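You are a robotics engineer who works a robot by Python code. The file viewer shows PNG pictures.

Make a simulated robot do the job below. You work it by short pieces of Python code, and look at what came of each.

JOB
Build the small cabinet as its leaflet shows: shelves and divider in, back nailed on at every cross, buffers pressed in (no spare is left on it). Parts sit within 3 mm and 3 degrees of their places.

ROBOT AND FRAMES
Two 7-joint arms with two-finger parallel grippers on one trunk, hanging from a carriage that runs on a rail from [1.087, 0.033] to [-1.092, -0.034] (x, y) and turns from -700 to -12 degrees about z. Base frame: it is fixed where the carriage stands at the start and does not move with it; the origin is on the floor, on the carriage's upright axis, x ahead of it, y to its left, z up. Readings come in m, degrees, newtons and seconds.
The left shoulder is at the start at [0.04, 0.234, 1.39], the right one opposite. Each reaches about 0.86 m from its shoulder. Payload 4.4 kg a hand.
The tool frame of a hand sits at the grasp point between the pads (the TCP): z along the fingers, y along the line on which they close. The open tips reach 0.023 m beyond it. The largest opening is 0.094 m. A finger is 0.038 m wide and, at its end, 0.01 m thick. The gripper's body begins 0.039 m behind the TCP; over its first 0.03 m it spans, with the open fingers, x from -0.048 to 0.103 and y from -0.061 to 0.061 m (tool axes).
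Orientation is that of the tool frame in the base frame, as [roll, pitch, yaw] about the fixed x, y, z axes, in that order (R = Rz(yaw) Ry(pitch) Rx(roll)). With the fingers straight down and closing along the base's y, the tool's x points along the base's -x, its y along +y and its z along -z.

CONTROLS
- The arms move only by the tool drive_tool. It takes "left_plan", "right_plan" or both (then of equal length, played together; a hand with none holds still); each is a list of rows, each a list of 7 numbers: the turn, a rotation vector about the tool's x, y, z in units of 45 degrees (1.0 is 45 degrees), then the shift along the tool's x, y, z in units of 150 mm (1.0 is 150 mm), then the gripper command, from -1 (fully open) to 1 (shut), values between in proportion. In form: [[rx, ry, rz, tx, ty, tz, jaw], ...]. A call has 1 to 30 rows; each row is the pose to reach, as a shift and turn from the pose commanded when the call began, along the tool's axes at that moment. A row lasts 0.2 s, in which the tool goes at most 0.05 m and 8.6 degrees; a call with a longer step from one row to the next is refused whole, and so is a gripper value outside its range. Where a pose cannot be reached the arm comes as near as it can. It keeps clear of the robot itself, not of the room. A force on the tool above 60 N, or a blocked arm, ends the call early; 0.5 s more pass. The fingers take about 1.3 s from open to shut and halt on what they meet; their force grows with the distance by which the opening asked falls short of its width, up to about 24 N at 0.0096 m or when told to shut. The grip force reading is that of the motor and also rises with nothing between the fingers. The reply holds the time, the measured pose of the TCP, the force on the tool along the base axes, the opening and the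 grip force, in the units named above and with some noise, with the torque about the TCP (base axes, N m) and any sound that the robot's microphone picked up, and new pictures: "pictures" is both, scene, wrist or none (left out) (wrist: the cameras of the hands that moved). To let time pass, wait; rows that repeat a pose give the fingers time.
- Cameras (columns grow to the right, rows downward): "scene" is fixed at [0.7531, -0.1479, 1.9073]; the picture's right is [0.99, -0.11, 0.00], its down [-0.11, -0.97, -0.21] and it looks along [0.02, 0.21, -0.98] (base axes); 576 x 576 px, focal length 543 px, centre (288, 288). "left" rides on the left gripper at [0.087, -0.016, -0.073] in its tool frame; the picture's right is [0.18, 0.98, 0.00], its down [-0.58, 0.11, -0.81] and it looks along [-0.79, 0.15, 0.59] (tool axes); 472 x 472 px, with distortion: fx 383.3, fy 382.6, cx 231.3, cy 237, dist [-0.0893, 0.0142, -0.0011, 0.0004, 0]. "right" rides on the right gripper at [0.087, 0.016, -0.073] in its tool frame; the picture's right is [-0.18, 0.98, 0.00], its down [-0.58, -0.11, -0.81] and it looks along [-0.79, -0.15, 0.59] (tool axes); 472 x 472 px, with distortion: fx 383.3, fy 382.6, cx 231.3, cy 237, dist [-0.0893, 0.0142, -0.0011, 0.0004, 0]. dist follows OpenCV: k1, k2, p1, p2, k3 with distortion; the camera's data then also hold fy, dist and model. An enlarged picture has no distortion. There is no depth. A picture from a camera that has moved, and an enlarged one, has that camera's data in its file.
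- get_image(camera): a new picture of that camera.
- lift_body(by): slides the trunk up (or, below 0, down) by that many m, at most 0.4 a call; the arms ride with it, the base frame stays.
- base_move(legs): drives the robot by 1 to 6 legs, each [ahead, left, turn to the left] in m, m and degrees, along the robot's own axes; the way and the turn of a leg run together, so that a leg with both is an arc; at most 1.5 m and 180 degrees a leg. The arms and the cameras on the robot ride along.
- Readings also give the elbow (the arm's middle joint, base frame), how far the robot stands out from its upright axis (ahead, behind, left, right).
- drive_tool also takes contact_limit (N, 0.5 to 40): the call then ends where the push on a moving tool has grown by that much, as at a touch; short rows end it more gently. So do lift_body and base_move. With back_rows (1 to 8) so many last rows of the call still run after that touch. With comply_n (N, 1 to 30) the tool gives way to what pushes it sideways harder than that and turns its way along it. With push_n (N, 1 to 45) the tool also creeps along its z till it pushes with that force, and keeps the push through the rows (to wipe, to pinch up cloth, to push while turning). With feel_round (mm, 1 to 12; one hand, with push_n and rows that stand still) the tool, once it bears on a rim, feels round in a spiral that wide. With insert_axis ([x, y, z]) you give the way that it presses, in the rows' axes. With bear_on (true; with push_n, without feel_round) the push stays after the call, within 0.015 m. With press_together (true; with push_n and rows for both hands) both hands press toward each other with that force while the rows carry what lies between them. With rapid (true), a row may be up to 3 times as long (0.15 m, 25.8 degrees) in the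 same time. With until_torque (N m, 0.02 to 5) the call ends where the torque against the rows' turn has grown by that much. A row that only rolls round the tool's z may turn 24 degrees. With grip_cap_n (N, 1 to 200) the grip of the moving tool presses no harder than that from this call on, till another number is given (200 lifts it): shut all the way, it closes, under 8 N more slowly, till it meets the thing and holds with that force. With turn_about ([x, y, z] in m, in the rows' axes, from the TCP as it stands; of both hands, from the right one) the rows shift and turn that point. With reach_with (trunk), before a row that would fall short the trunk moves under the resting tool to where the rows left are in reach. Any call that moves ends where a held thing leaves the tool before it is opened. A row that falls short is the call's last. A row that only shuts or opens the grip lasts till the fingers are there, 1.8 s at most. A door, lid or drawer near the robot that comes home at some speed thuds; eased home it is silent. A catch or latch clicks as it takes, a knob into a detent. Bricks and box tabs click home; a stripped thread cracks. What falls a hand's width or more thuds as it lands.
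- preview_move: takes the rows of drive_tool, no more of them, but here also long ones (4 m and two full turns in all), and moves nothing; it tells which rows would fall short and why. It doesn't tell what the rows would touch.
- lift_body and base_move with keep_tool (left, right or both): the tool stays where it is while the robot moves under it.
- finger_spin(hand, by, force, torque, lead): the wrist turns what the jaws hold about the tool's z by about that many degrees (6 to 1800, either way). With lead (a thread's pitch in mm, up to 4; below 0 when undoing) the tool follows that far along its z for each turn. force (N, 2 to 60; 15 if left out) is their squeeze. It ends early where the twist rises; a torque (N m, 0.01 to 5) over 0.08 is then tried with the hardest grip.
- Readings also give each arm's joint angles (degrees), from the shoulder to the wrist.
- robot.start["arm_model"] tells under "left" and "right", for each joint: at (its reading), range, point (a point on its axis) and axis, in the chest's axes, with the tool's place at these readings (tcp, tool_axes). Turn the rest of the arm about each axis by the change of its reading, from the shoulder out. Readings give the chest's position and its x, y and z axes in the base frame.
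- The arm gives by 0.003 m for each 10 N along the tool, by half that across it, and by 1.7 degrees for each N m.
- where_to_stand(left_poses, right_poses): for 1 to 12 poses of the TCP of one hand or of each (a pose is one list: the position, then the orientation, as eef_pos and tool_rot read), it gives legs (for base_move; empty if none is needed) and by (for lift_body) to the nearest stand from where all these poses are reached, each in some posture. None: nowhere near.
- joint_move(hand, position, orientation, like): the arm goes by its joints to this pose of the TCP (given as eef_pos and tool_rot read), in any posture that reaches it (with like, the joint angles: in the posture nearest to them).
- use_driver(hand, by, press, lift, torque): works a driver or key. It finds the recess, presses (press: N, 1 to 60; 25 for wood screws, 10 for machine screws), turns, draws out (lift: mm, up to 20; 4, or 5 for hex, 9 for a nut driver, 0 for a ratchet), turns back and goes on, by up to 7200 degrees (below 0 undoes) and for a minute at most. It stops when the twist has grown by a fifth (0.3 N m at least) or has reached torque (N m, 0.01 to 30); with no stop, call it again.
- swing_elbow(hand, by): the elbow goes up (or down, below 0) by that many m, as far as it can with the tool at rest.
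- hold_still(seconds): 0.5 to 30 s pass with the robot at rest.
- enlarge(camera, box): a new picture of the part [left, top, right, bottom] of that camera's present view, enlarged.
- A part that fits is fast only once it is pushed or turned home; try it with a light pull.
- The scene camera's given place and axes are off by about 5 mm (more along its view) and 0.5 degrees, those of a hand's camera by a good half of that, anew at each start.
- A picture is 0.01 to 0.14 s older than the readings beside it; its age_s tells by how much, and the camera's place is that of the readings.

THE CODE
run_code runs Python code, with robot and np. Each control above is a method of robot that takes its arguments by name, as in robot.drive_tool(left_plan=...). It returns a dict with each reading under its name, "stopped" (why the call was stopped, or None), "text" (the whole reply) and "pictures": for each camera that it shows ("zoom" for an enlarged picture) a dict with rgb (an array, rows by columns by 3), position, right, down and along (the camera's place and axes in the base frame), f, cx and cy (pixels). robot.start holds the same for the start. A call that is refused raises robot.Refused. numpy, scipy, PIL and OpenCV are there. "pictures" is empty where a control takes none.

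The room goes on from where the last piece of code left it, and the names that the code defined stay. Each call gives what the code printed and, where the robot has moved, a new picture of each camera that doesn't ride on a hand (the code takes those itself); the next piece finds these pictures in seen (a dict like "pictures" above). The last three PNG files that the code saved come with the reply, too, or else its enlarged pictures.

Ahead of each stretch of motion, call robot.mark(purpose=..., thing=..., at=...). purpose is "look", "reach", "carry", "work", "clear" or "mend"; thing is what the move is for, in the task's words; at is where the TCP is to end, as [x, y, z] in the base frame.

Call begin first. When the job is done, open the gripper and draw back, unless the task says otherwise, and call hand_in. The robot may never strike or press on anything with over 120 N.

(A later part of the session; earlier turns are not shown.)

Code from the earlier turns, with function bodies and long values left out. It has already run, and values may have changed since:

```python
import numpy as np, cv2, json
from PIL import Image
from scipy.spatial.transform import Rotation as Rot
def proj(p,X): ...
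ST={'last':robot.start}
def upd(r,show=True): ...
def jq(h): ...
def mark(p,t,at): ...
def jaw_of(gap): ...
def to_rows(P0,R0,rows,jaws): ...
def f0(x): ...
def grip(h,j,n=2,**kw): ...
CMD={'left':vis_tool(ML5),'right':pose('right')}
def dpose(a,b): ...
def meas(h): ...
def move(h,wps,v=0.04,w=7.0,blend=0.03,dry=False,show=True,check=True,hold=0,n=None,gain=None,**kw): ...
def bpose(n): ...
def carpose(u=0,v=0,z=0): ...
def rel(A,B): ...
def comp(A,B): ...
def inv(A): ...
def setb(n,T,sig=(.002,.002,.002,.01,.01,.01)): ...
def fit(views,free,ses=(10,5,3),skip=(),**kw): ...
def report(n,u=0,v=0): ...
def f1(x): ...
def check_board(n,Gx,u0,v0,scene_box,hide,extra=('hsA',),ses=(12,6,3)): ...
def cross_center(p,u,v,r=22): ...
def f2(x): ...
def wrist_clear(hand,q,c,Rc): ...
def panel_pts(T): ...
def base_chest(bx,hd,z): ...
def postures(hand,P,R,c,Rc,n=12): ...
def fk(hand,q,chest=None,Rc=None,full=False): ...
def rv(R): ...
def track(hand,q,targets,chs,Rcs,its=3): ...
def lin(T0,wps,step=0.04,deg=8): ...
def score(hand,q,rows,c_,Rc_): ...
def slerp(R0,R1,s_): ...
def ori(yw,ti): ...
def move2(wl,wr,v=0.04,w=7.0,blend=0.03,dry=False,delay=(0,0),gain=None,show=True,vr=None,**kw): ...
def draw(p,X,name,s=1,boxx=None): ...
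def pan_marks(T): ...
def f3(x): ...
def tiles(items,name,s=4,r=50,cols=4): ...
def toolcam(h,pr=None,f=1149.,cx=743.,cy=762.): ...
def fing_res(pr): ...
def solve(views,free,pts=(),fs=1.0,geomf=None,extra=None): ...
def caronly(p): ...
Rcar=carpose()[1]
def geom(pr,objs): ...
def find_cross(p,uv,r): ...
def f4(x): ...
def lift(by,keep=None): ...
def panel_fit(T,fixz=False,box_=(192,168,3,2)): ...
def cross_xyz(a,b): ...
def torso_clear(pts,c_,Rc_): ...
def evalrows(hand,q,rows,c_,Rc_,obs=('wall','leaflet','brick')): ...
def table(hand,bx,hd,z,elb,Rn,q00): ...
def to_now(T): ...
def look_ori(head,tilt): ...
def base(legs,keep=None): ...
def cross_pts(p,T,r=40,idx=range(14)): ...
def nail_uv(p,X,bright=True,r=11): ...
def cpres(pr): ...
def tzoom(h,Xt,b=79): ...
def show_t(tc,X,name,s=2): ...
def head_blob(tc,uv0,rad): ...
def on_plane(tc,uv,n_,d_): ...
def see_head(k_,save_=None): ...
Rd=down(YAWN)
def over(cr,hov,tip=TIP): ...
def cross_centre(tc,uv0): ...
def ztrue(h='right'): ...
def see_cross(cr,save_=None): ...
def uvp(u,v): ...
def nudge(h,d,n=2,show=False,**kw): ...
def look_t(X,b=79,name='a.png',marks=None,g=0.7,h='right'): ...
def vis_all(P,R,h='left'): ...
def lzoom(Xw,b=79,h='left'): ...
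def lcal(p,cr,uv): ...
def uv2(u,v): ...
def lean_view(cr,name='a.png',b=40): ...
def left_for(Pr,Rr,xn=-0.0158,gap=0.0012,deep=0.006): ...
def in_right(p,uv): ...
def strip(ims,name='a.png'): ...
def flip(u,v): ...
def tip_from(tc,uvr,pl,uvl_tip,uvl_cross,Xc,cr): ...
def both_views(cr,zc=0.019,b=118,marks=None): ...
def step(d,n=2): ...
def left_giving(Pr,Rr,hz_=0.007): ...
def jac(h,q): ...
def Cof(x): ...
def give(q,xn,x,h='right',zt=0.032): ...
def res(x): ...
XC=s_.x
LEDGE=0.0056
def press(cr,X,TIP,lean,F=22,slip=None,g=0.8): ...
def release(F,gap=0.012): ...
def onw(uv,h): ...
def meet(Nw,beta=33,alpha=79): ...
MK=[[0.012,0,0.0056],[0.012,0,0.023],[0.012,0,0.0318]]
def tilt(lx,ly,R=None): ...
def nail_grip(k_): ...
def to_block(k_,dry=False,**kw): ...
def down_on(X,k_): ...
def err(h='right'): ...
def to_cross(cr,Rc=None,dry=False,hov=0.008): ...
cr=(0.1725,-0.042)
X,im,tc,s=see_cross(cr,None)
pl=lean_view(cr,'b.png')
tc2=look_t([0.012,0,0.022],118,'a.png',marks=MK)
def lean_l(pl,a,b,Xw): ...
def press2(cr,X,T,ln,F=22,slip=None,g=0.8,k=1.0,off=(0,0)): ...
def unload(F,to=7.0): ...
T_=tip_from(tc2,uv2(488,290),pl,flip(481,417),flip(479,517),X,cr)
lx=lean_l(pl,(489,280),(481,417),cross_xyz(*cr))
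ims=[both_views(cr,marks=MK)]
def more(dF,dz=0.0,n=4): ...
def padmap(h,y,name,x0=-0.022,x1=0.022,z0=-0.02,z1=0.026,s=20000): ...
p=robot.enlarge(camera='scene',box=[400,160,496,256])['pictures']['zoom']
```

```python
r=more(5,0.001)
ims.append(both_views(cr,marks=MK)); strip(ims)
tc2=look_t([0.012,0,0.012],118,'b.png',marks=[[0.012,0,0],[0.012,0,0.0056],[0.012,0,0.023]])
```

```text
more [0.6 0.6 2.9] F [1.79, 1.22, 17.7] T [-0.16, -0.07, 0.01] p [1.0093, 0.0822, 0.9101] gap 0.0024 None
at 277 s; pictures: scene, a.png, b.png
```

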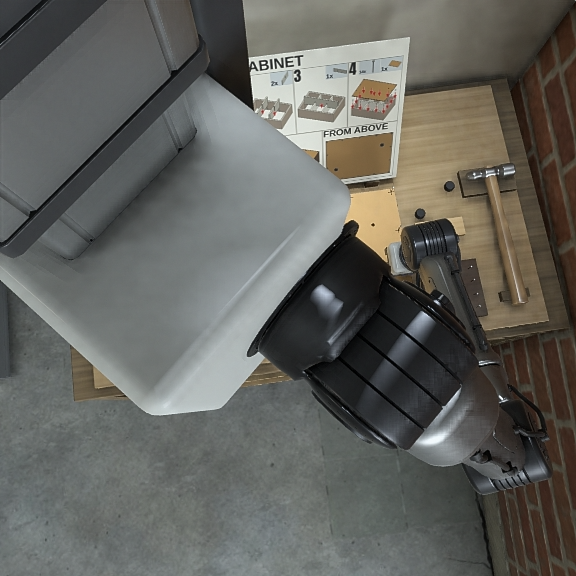

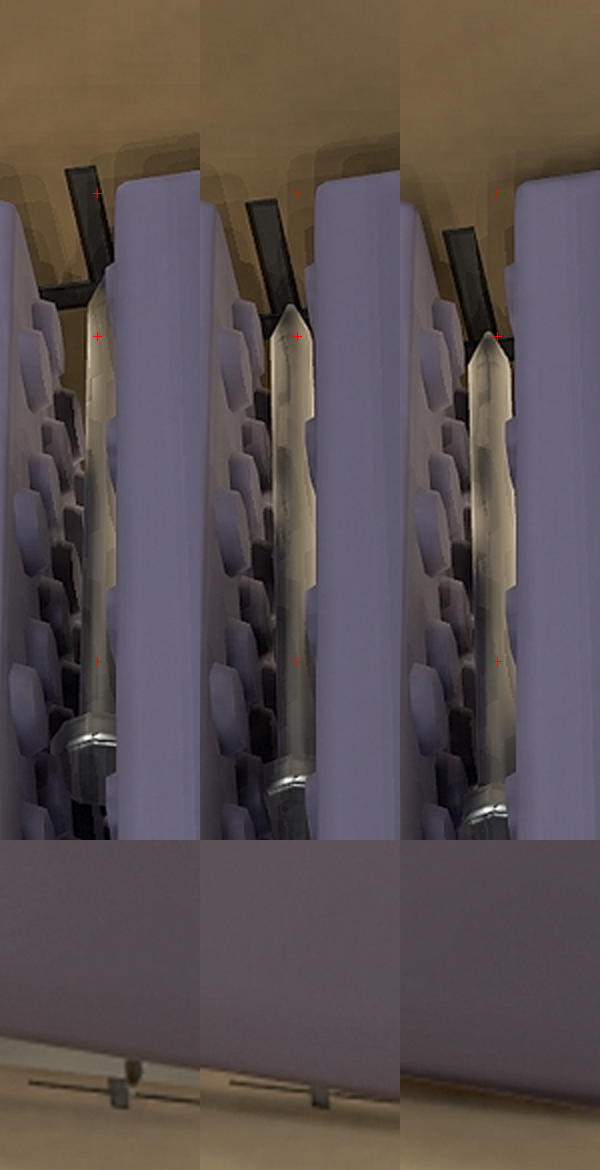

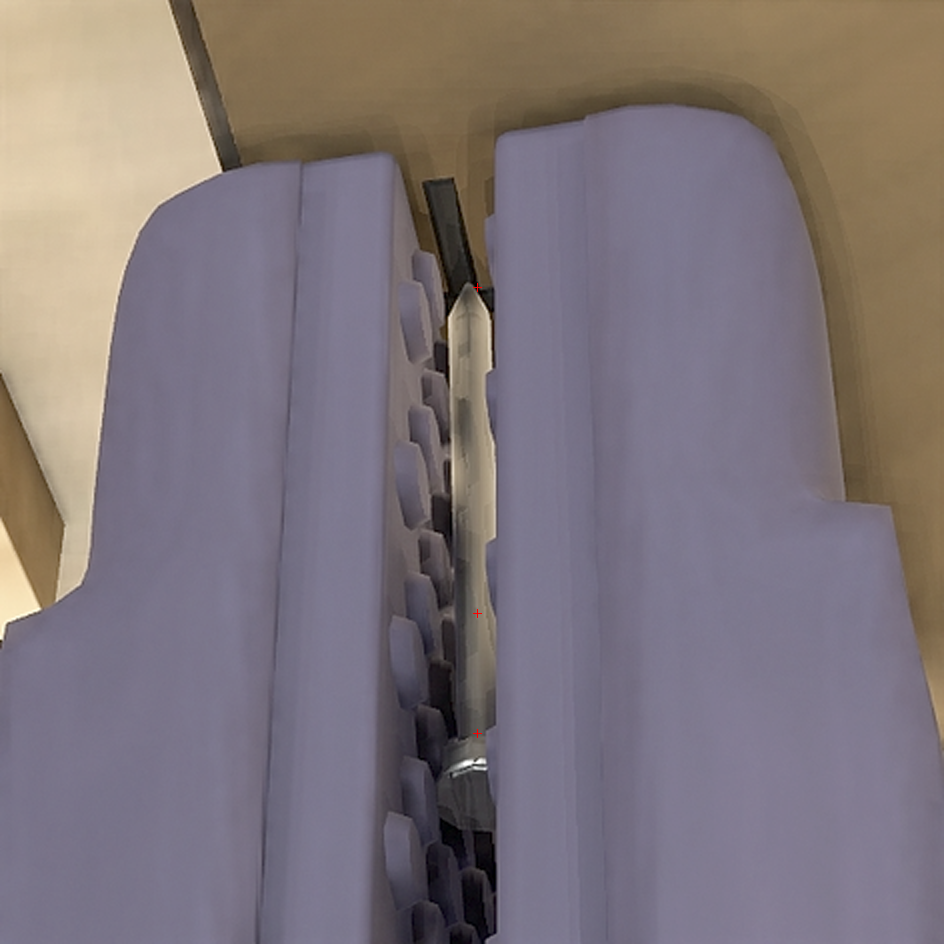

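```python
Pm=np.mean([x[0] for x in meas('right')],0); P,R=CMD['right']; print(P,Pm)
R27=Rot.from_rotvec(Rcar[:,1]*np.radians(27)).as_matrix()@Rot.from_rotvec(Rcar[:,0]*np.radians(3.2)).as_matrix()@Rd
Tn=np.array([0.0126,-0.001,0.0352]); spot=cross_xyz(*cr)-Rcar[:,0]*0.012
P27=spot-R27@Tn
mark('mend','nail',P27)
r=move('right',[(Pm+[0,0,0.012],R),(P27+[0,0,0.004],R27),(P27,R27)],v=0.02,w=7,blend=0.004,pictures='none',gain=0)
print('err',(err()*1000).round(1))
tc2=look_t([0.012,0,0.016],118,'a.png',marks=MK); pl=lean_view(cr,'b.png',60)
```

```text
[1.0066 0.0802 0.9017] [1.0088 0.0822 0.9092]
sim 8 rows q [ 13.  38. -52.  90.  64. -73. -16.] elb [ 1.037 -0.218  1.192] err 0.0 0.0 margin 41.0 j 6 {}
t=279.1 stopped=None base=[0.6417, 0.0219, 42.7] chest_z=1.4915
 right: p=[1.0134, 0.0837, 0.9181] rot=[153.0, 2.9, -89.6] F=[-0.2, -0.9, -0.3] T=[0.01, 0.0, -0.01] gap=0.0024 grip=24.3 q=[13.0, 37.7, -51.3, 89.8, 63.8, -73.7, -16.4] elb=[1.0377, -0.217, 1.1944]
 extra: {"right joints allow a turn about the tool's z of": [230.0, -160.0]}
  vs cmd: tcp [-0.5 -0.8  0.6] [ 0.05 -0.04  0.03] cam [-1.6 -0.1 -0.8] [ 0.05 -0.01 -0.12] fk [ 0.1 -1.3  0.4] [-0.01 -0.04  0.  ]
err [0.7 0.7 0.2]
at 279 s; pictures: scene, a.png, b.png
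```

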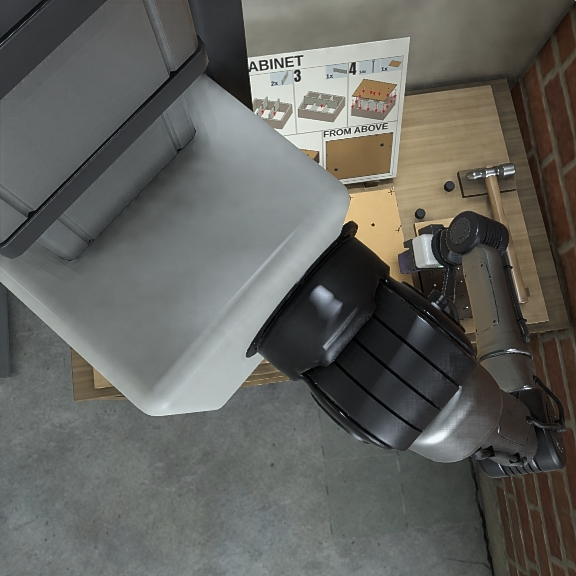

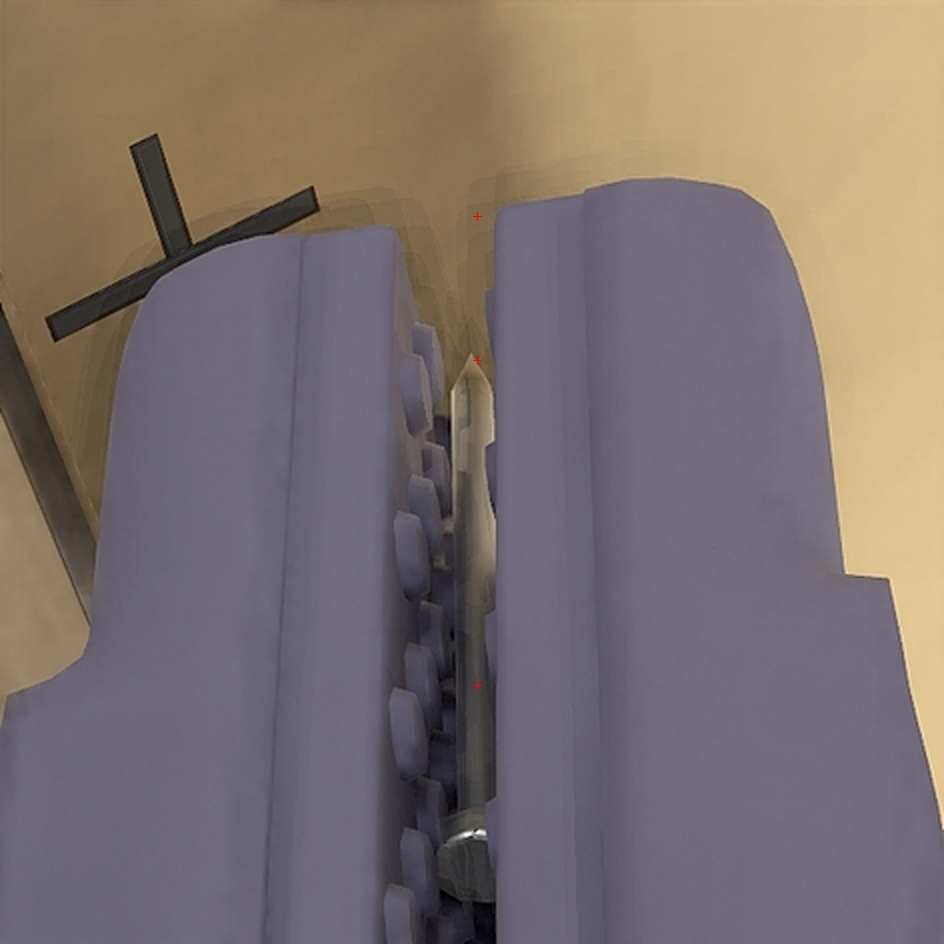

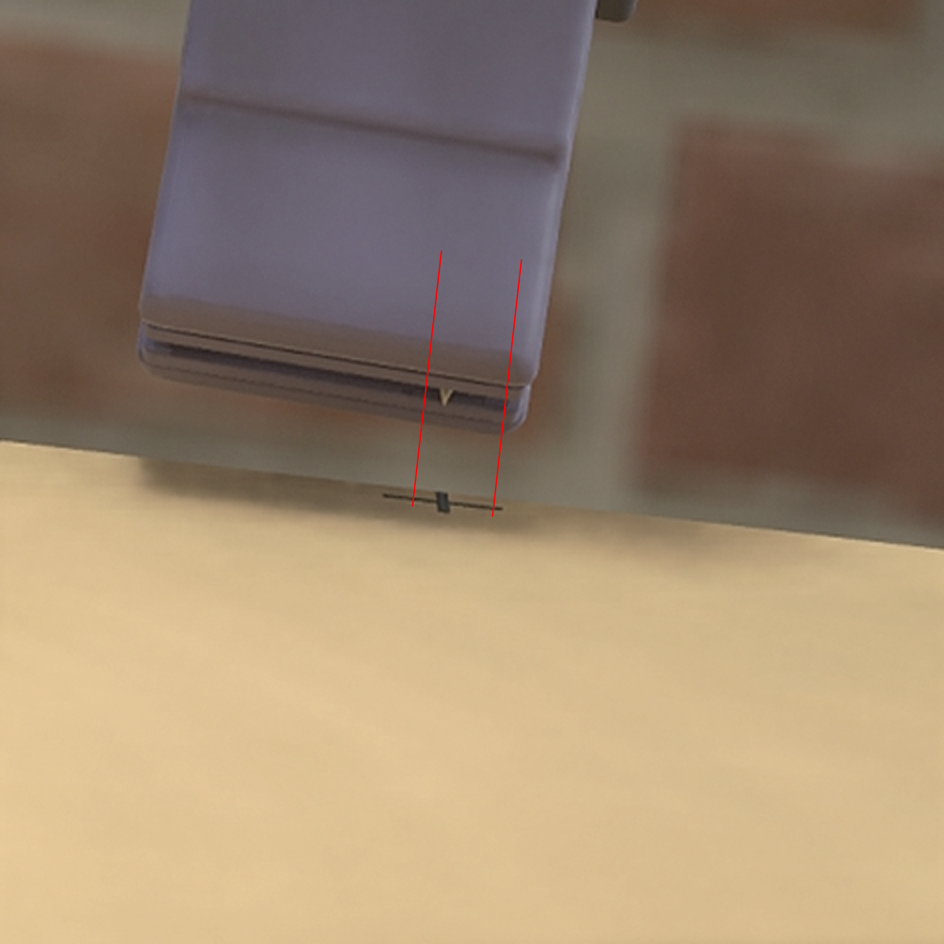

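```python
r=grip('right',jaw_of(0.0056),1,pictures='none')
tc2=look_t([0.012,0,0.02],118,'a.png',marks=MK); pl=lean_view(cr,'b.png',60)
```

```text
t=279.7 stopped=None base=[0.6417, 0.0219, 42.7] chest_z=1.4915
 right: p=[1.0134, 0.0837, 0.9182] rot=[153.0, 2.9, -89.6] F=[0.2, -1.3, -0.4] T=[0.02, 0.03, 0.0] gap=0.0062 grip=0.0 q=[13.0, 37.7, -51.3, 89.9, 63.8, -73.7, -16.3] elb=[1.0377, -0.217, 1.1944]
 extra: {'left_mean force': [0.06, 0.05, 0.01], 'right_mean force': [-0.55, 0.33, -0.14], "right joints allow a turn about the tool's z of": [230.0, -160.0]}
at 280 s; pictures: scene, a.png, b.png
```

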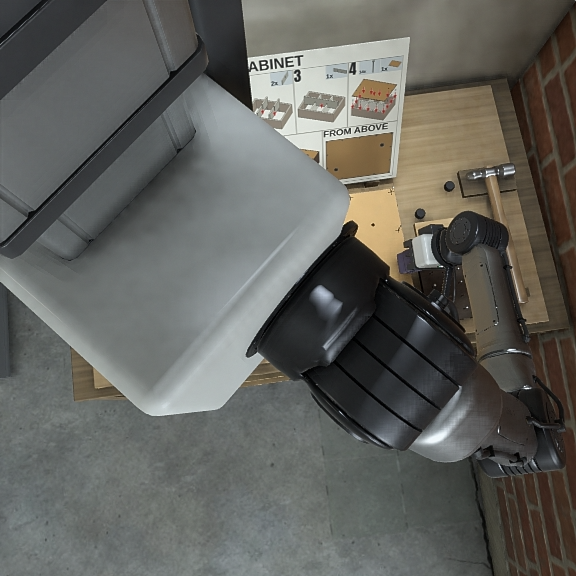

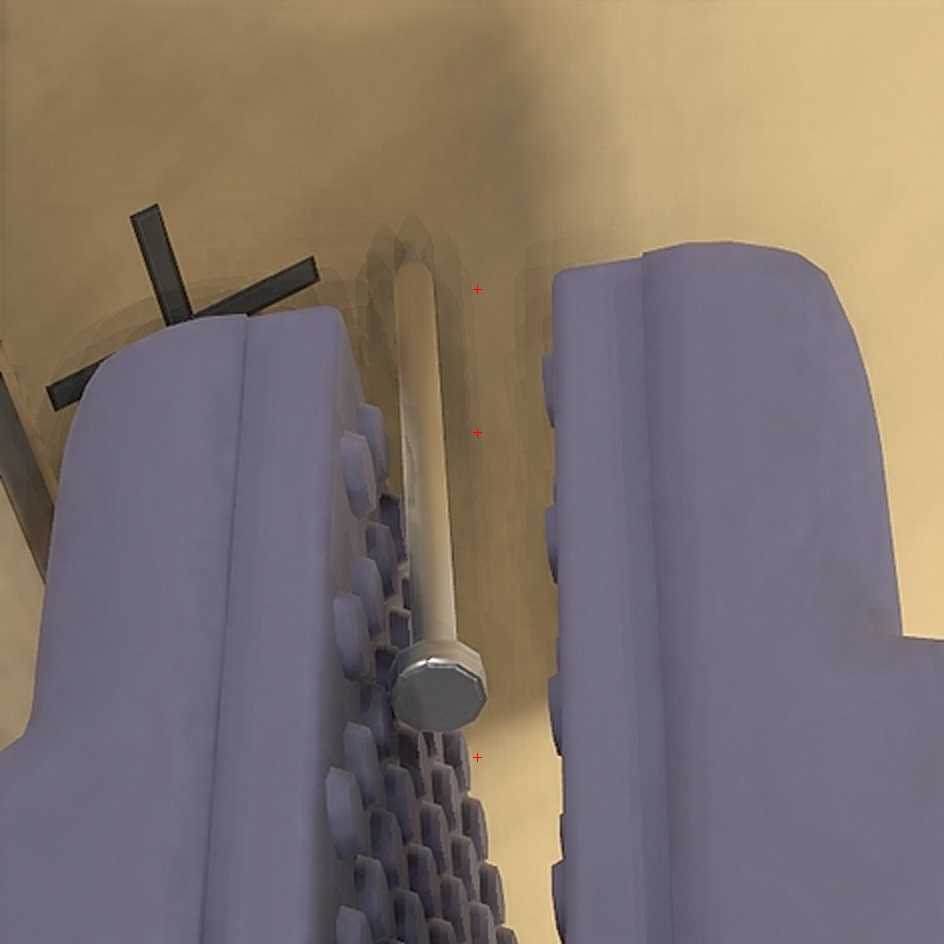

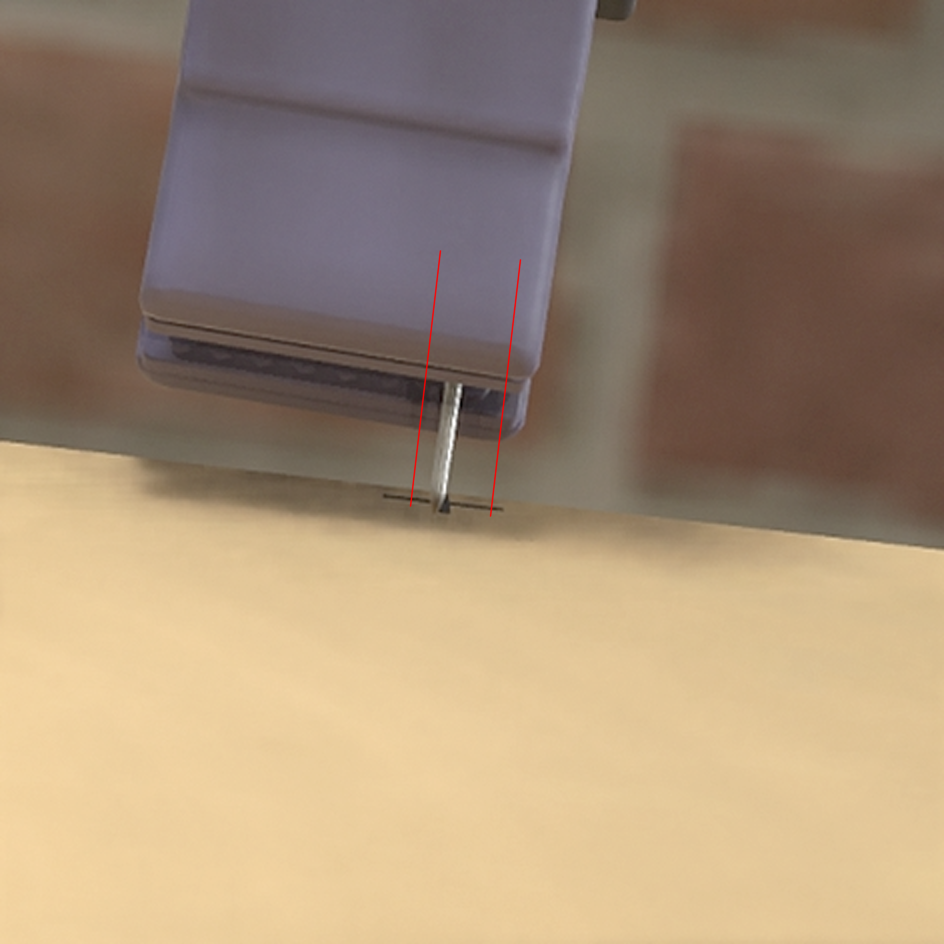

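```python
r=grip('right',1.0,2,pictures='none')
P,R=CMD['right']; TIP=np.array([0.0122,-0.0005,0.0347]); Rc=Rot.from_rotvec(Rcar[:,0]*np.radians(1.5)).as_matrix()@Rd
Pe=cross_xyz(*cr)+[0,-0.001,0.007]-Rc@TIP
mark('carry','nail',Pe)
Rm=slerp(R,Rc,0.5); Pm=cross_xyz(*cr)+[-0.005,0,0.014]-Rm@TIP
r=move('right',[(P+[0,0,0.008],R),(Pm,Rm),(Pe+[0,0,0.008],Rc),(Pe,Rc)],v=0.02,w=7,blend=0.004,pictures='none',gain=0,show=False)
print('err',(err()*1000).round(1),r['right_finger_gap'])
X,im,tc,s=see_cross(cr,None); pl=lean_view(cr,'b.png')
tc2=look_t([0.012,0,0.022],118,'a.png',marks=MK)
```

```text
t=280.5 stopped=None base=[0.6417, 0.0219, 42.7] chest_z=1.4915
 right: p=[1.0135, 0.0837, 0.9182] rot=[153.0, 2.9, -89.6] F=[-0.6, 0.5, 0.5] T=[0.01, 0.04, 0.01] gap=0.0019 grip=24.1 q=[13.0, 37.7, -51.3, 89.9, 63.8, -73.7, -16.3] elb=[1.0377, -0.217, 1.1944]
 extra: {'left_mean force': [0.15, 0.03, -0.11], 'right_mean force': [0.24, 0.17, 0.05], "right joints allow a turn about the tool's z of": [230.0, -160.0]}
sim 8 rows q [ 11.  39. -57. 103.  30. -75.   4.] elb [ 1.028 -0.23   1.191] err 0.0 0.0 margin 39.0 j 6 {}
err [-0.4 -0.1 -0.4] 0.0019
cross in tool [12.8  0.4 42. ] expected [11.4 -0.5 42.1] score 0.81
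at 282 s; pictures: scene, b.png, a.png
```

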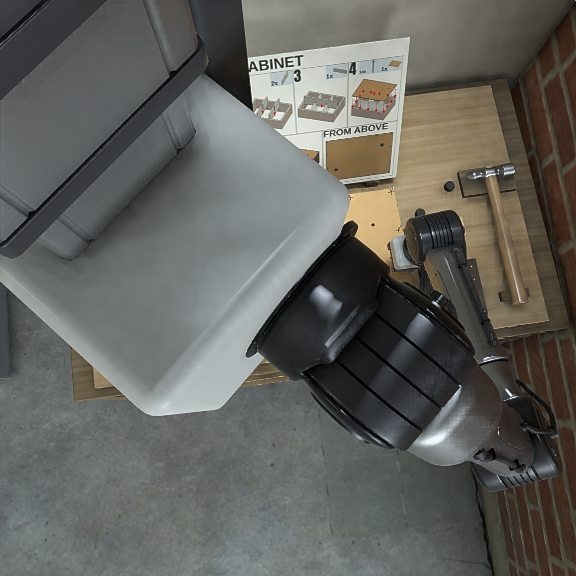

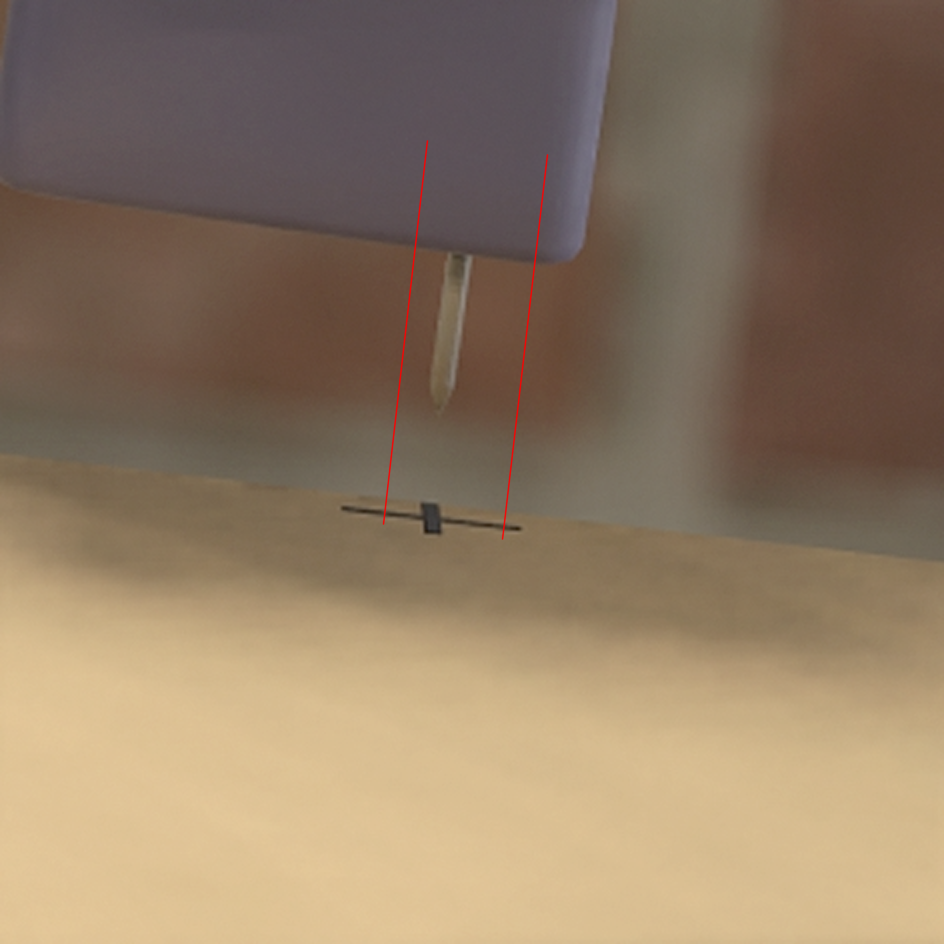

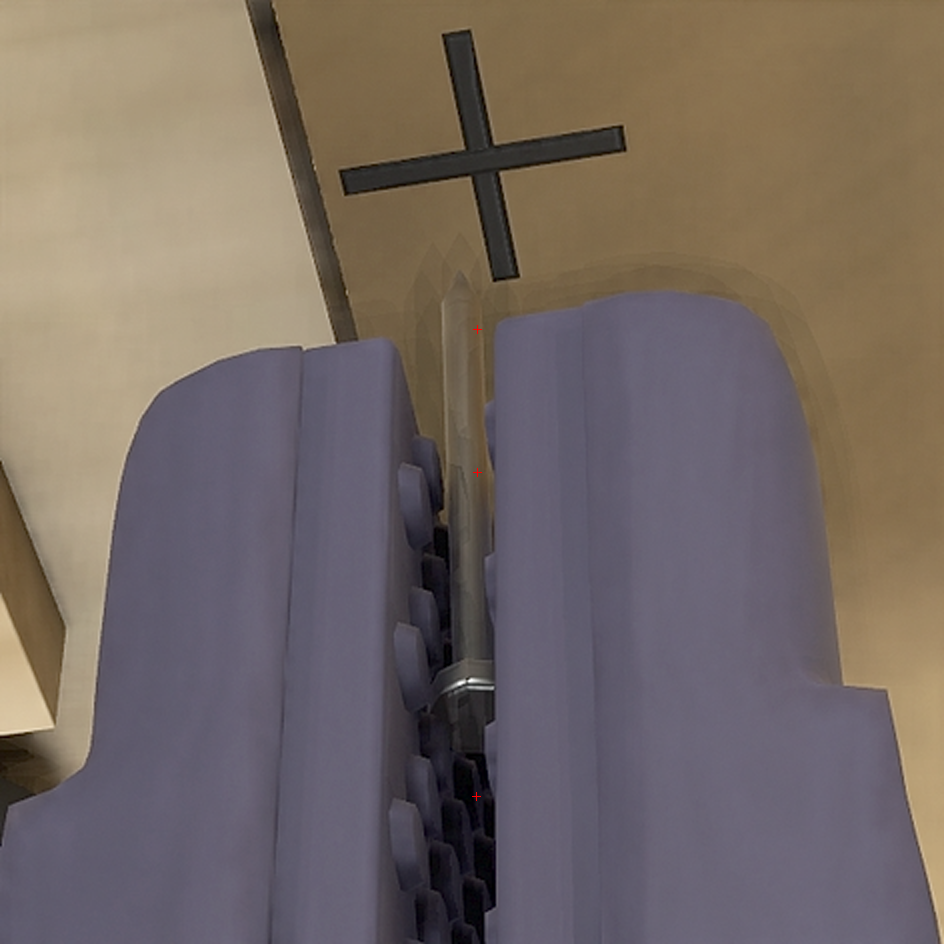

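```python
T_=tip_from(tc2,uv2(461,270),pl,flip(439,415),flip(431,518),X,cr); lx=lean_l(pl,(459,255),(439,415),cross_xyz(*cr))
print('tip',(T_*1000).round(2),'cross',(X*1000).round(2),'lean',np.degrees(lx))
def press3(cr,X,T,ln,F=20.5,slip=None,g=0.8,off=(0,0),ks=(0.25,0.5,0.68,0.8,0.9,1,1,1)):
    P,R=CMD['right']; n=np.array([np.tan(ln[0]),np.tan(ln[1]),1.]); n/=np.linalg.norm(n)
    w=np.cross(R@n,[0,0,-1.]); gv=R@give(jq('right'),0.012,XC)[0]*0.001
    slip=max(0,T[2]-0.0262-LEDGE) if slip is None else slip
    Xw=R@(X+np.r_[off,0]); Tw=R@T; d=Xw-Tw; d[:2]*=g; T0=P+Tw
    Rn=Rot.from_rotvec(w).as_matrix()@R; rows=[]
    for k1,k2 in((0.6,0.3),(1,0.72),(1,1)):
        Ri=Rot.from_rotvec(w*k1).as_matrix()@R; rows.append((T0+np.r_[d[:2]*k1,d[2]*k2]-Ri@T,Ri,0))
    P1=rows[-1][0]; c=-gv[2] if gv[2]<0 else gv[2]; tot=c*F+slip
    def force(s): return s/c if s<16*c else max(16,(s-slip)/c)
    rows+=[(P1+np.r_[-gv[:2]*force(k*tot),-k*tot],Rn,0) for k in ks]
    mark('work','nail',P1+[0,0,-slip-0.0015])
    r=robot.drive_tool(right_plan=to_rows(P,R,rows,[1.0]*len(rows)),pictures='none'); upd(r,False); CMD['right']=rows[-1][:2]; ST['gv']=gv
    print('press',(d*1000).round(1),round(tot*1000,1),'tilt',np.degrees(w).round(1),'F',r['right_mean force'],'T',r['right_wrist_torque'],'p',r['right_eef_pos'],r['stopped'],{k_:v for k_,v in r.items() if 'sound' in k_ or 'heard' in k_}); return r
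r=press3(cr,X,T_,(lx,np.radians(-0.7)))
ims=[both_views(cr,marks=MK)]; strip(ims); print(r['text'])
```

```text
tip [12.39 -0.59 35.24] cross [12.75  0.36 42.03] lean 0.9051889708884567
press [-0.8 -0.2 -6.8] 11.1 tilt [-0.6  0.7  0. ] F [0.73, -0.45, 16.75] T [-0.18, -0.06, 0.01] p [1.0093, 0.0836, 0.9154] None {}
time_s: 284.7
left_eef_pos: [0.5313, 0.0894, 0.9589]
left_tool_rot: [180.0, 32.2, 177.7]
left_contact_force: [-0.4, 0.3, -0.6]
left_mean force: [-0.35, 0.04, -0.14]
left_wrist_torque: [-0.01, -0.02, 0.02]
left_finger_gap: 0.0941
left_grasp_force: 0.2
left_joint angles: [-53.9, 34.6, -44.3, 117.4, -40.5, -30.5, 31.3]
left_elbow: [0.196, 0.1961, 1.2823]
right_eef_pos: [1.0093, 0.0836, 0.9154]
right_tool_rot: [179.7, 0.9, -88.2]
right_contact_force: [0.4, 0.7, 16.3]
right_mean force: [0.73, -0.45, 16.75]
right_wrist_torque: [-0.18, -0.06, 0.01]
right_finger_gap: 0.0019
right_grasp_force: 24.1
right_joint angles: [10.6, 37.5, -57.3, 100.5, 29.9, -74.1, 3.3]
right_elbow: [1.0245, -0.2275, 1.1842]
right joints allow a turn about the tool's z of: [210.0, -230.0]
trunk travel left (down, up): [-0.628, 0.142]
robot x, y, heading: [0.6417, 0.0219, 42.7]
stands out: [0.369, 0.287, 0.51, 0.525]
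chest position: [0.64, 0.0207, 1.4922]
chest axes: [[0.7334, 0.6797, 0.0006], [-0.6797, 0.7334, -0.0005], [-0.0008, -0.0001, 1.0]]
at 285 s; pictures: scene, a.png
```

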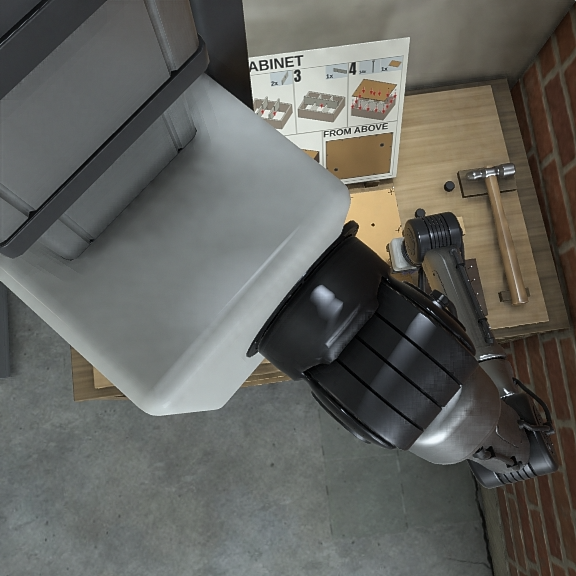

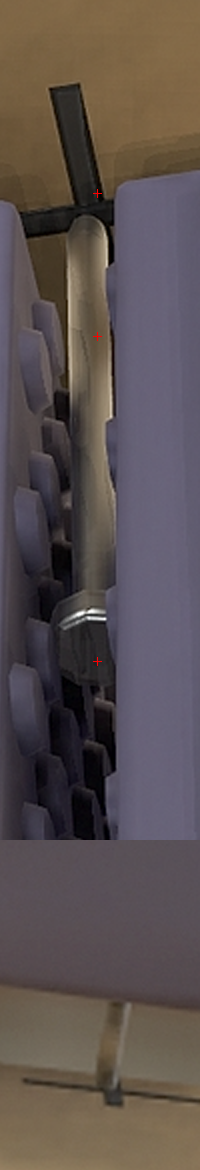

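```python
r=unload(16.75)
ims.append(both_views(cr,marks=MK)); strip(ims)
```

```text
unload F [1.98, 0.54, 7.1] T [-0.05, -0.11, 0.04] p [1.0093, 0.0836, 0.9153] None
at 286 s; pictures: scene, a.png
```

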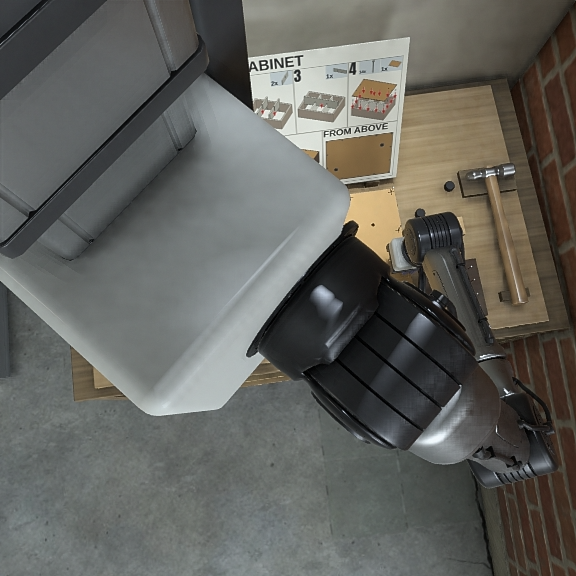

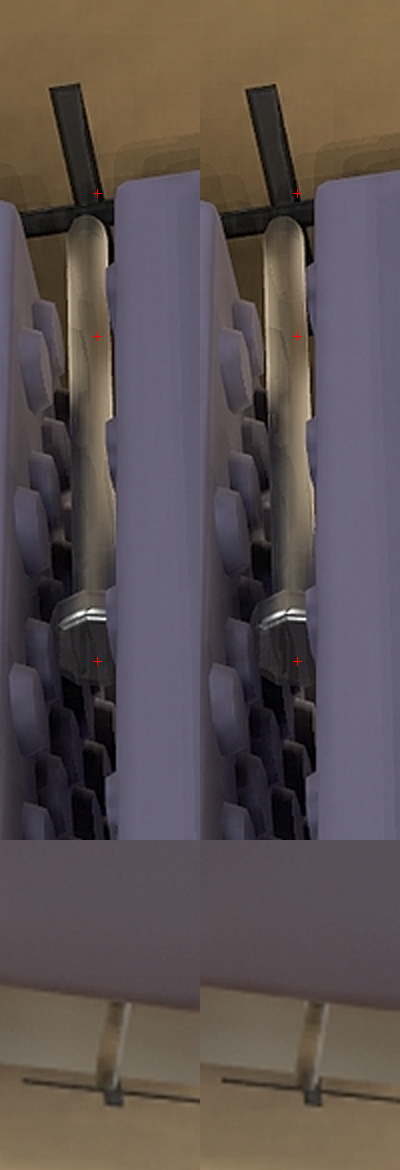

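```python
r=grip('right',jaw_of(0.014),1,pictures='none')
ims.append(both_views(cr,marks=MK)); strip(ims)
```

```text
t=287.0 stopped=None base=[0.6417, 0.0219, 42.7] chest_z=1.4904
 right: p=[1.0092, 0.0841, 0.9153] rot=[179.5, 0.9, -88.0] F=[-0.6, 0.2, 0.4] T=[-0.01, -0.02, 0.05] gap=0.0143 grip=0.1 q=[10.7, 37.5, -57.3, 100.5, 30.1, -74.3, 3.3] elb=[1.0238, -0.2267, 1.1854]
 extra: {'left_mean force': [0.08, 0.07, -0.05], 'right_mean force': [0.12, -0.08, 0.47], "right joints allow a turn about the tool's z of": [210.0, -230.0]}
at 287 s; pictures: scene, a.png
```

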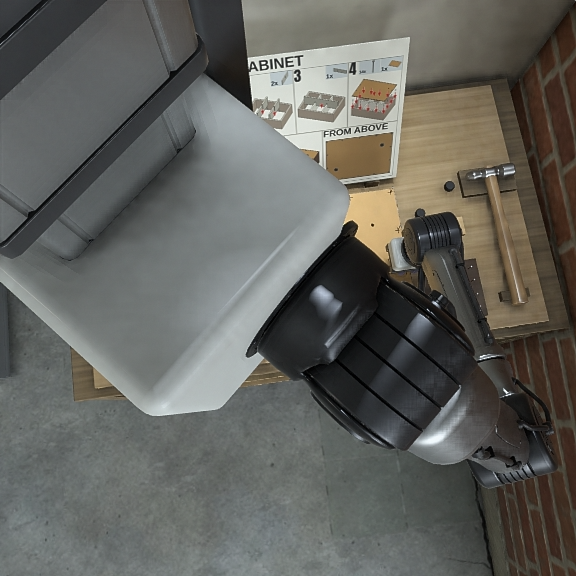

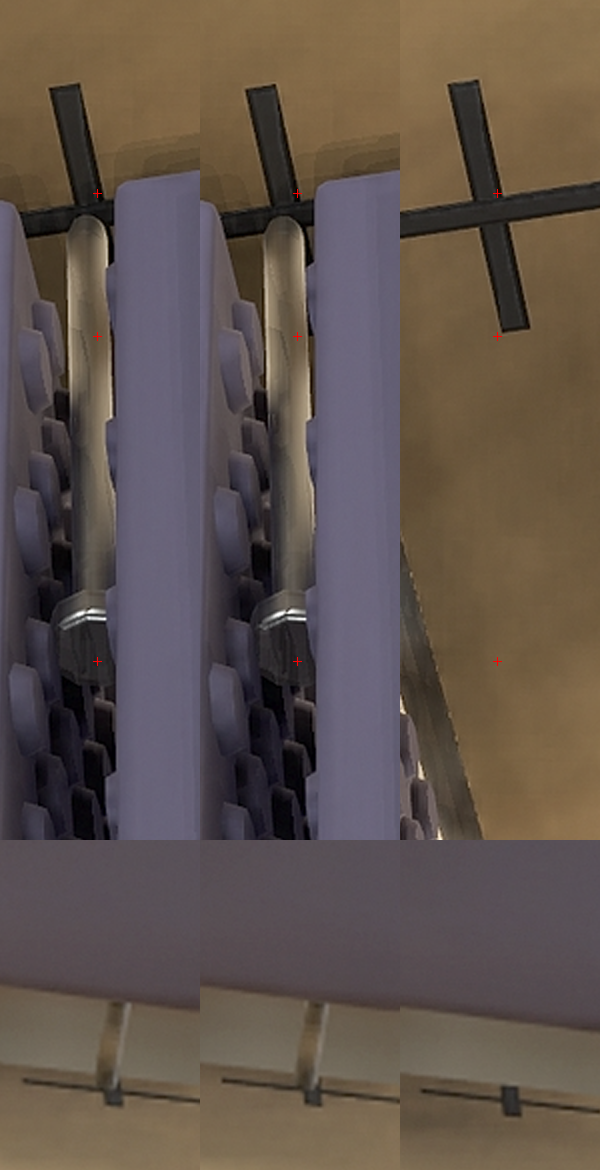

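```python
Image.fromarray(robot.get_image(camera='right')['pictures']['right']['rgb']).resize((944,944),Image.BICUBIC).save('a.png')
p=lzoom(cross_xyz(*cr)+[-0.03,0,0.003],200); Image.fromarray(p['rgb'][::-1,::-1]).resize((944,944),Image.BICUBIC).save('b.png')
p=robot.enlarge(camera='scene',box=[340,180,500,340])['pictures']['zoom']; Image.fromarray(p['rgb']).resize((944,944),Image.BICUBIC).save('c.png')
print(r['text'][-400:])
```

```text
les: [10.7, 37.5, -57.3, 100.5, 30.1, -74.3, 3.3]
right_elbow: [1.0238, -0.2267, 1.1854]
right joints allow a turn about the tool's z of: [210.0, -230.0]
trunk travel left (down, up): [-0.628, 0.142]
robot x, y, heading: [0.6417, 0.0219, 42.7]
stands out: [0.369, 0.287, 0.51, 0.524]
chest position: [0.639, 0.0189, 1.4904]
chest axes: [[0.7335, 0.6797, 0.0], [-0.6797, 0.7335, 0.0], [0.0, 0.0, 1.0]]
at 287 s; pictures: a.png, b.png, c.png
```

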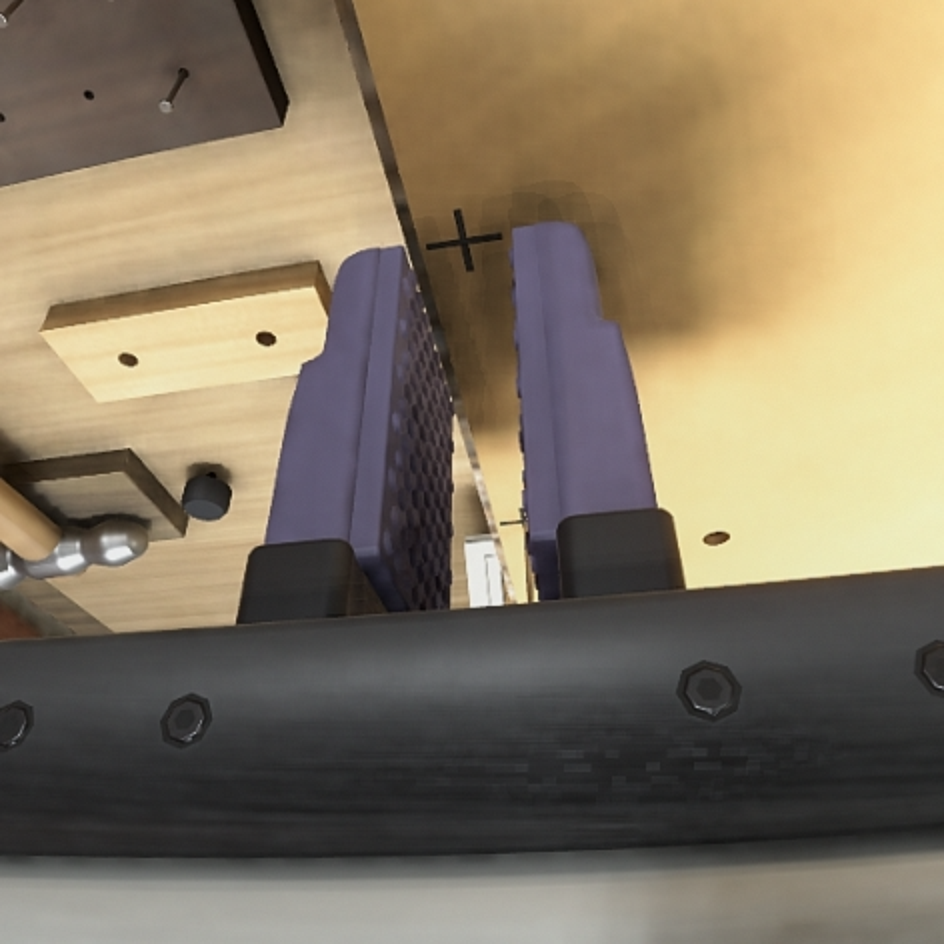

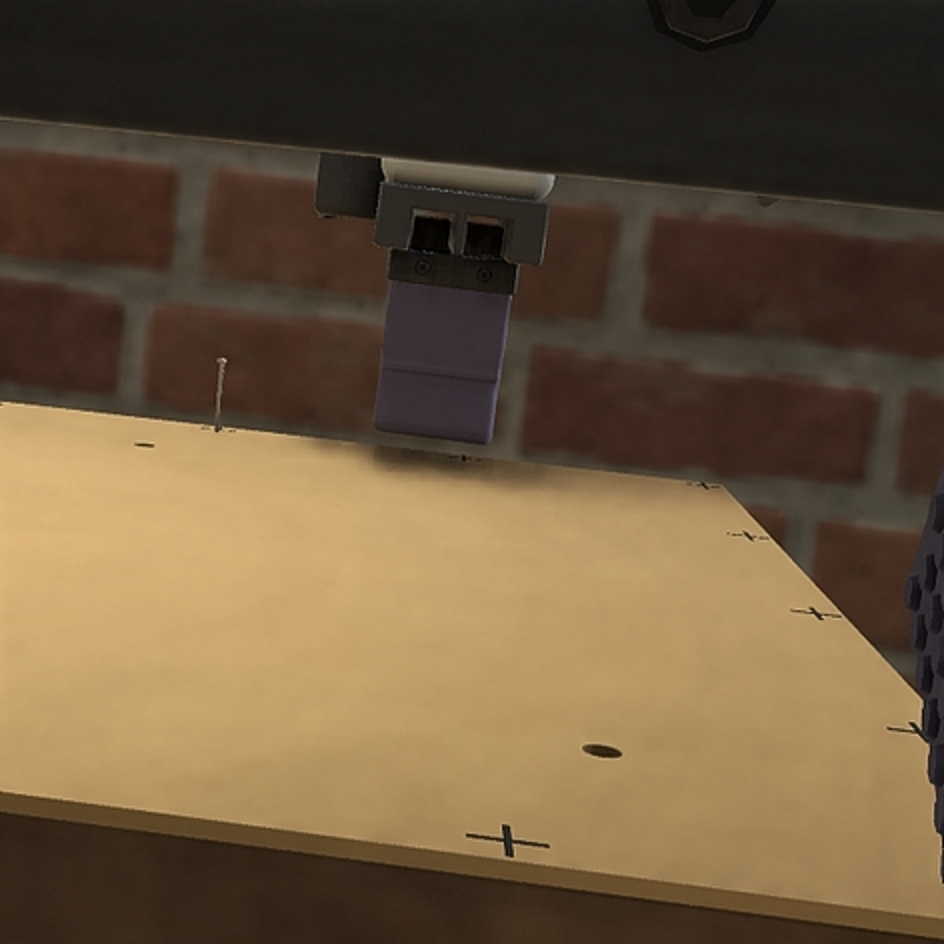

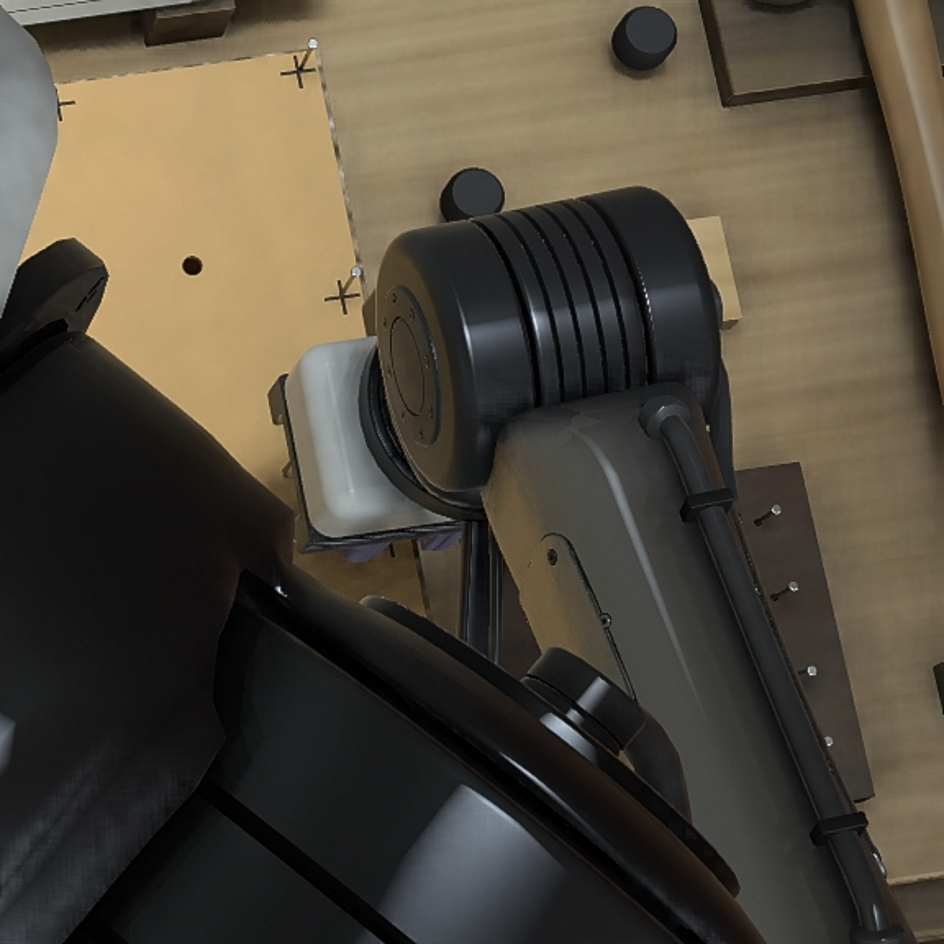

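```python
p=robot.enlarge(camera='right',box=[0,0,236,236])['pictures']['zoom']; Image.fromarray(p['rgb']).resize((944,944),Image.BICUBIC).save('a.png')
p=robot.enlarge(camera='scene',box=[380,250,500,370])['pictures']['zoom']; Image.fromarray(p['rgb']).resize((944,944),Image.BICUBIC).save('b.png')
Image.fromarray(robot.get_image(camera='left')['pictures']['left']['rgb'][::-1,::-1]).resize((944,944),Image.BICUBIC).save('c.png')
```

```text
at 287 s; pictures: a.png, b.png, c.png
```

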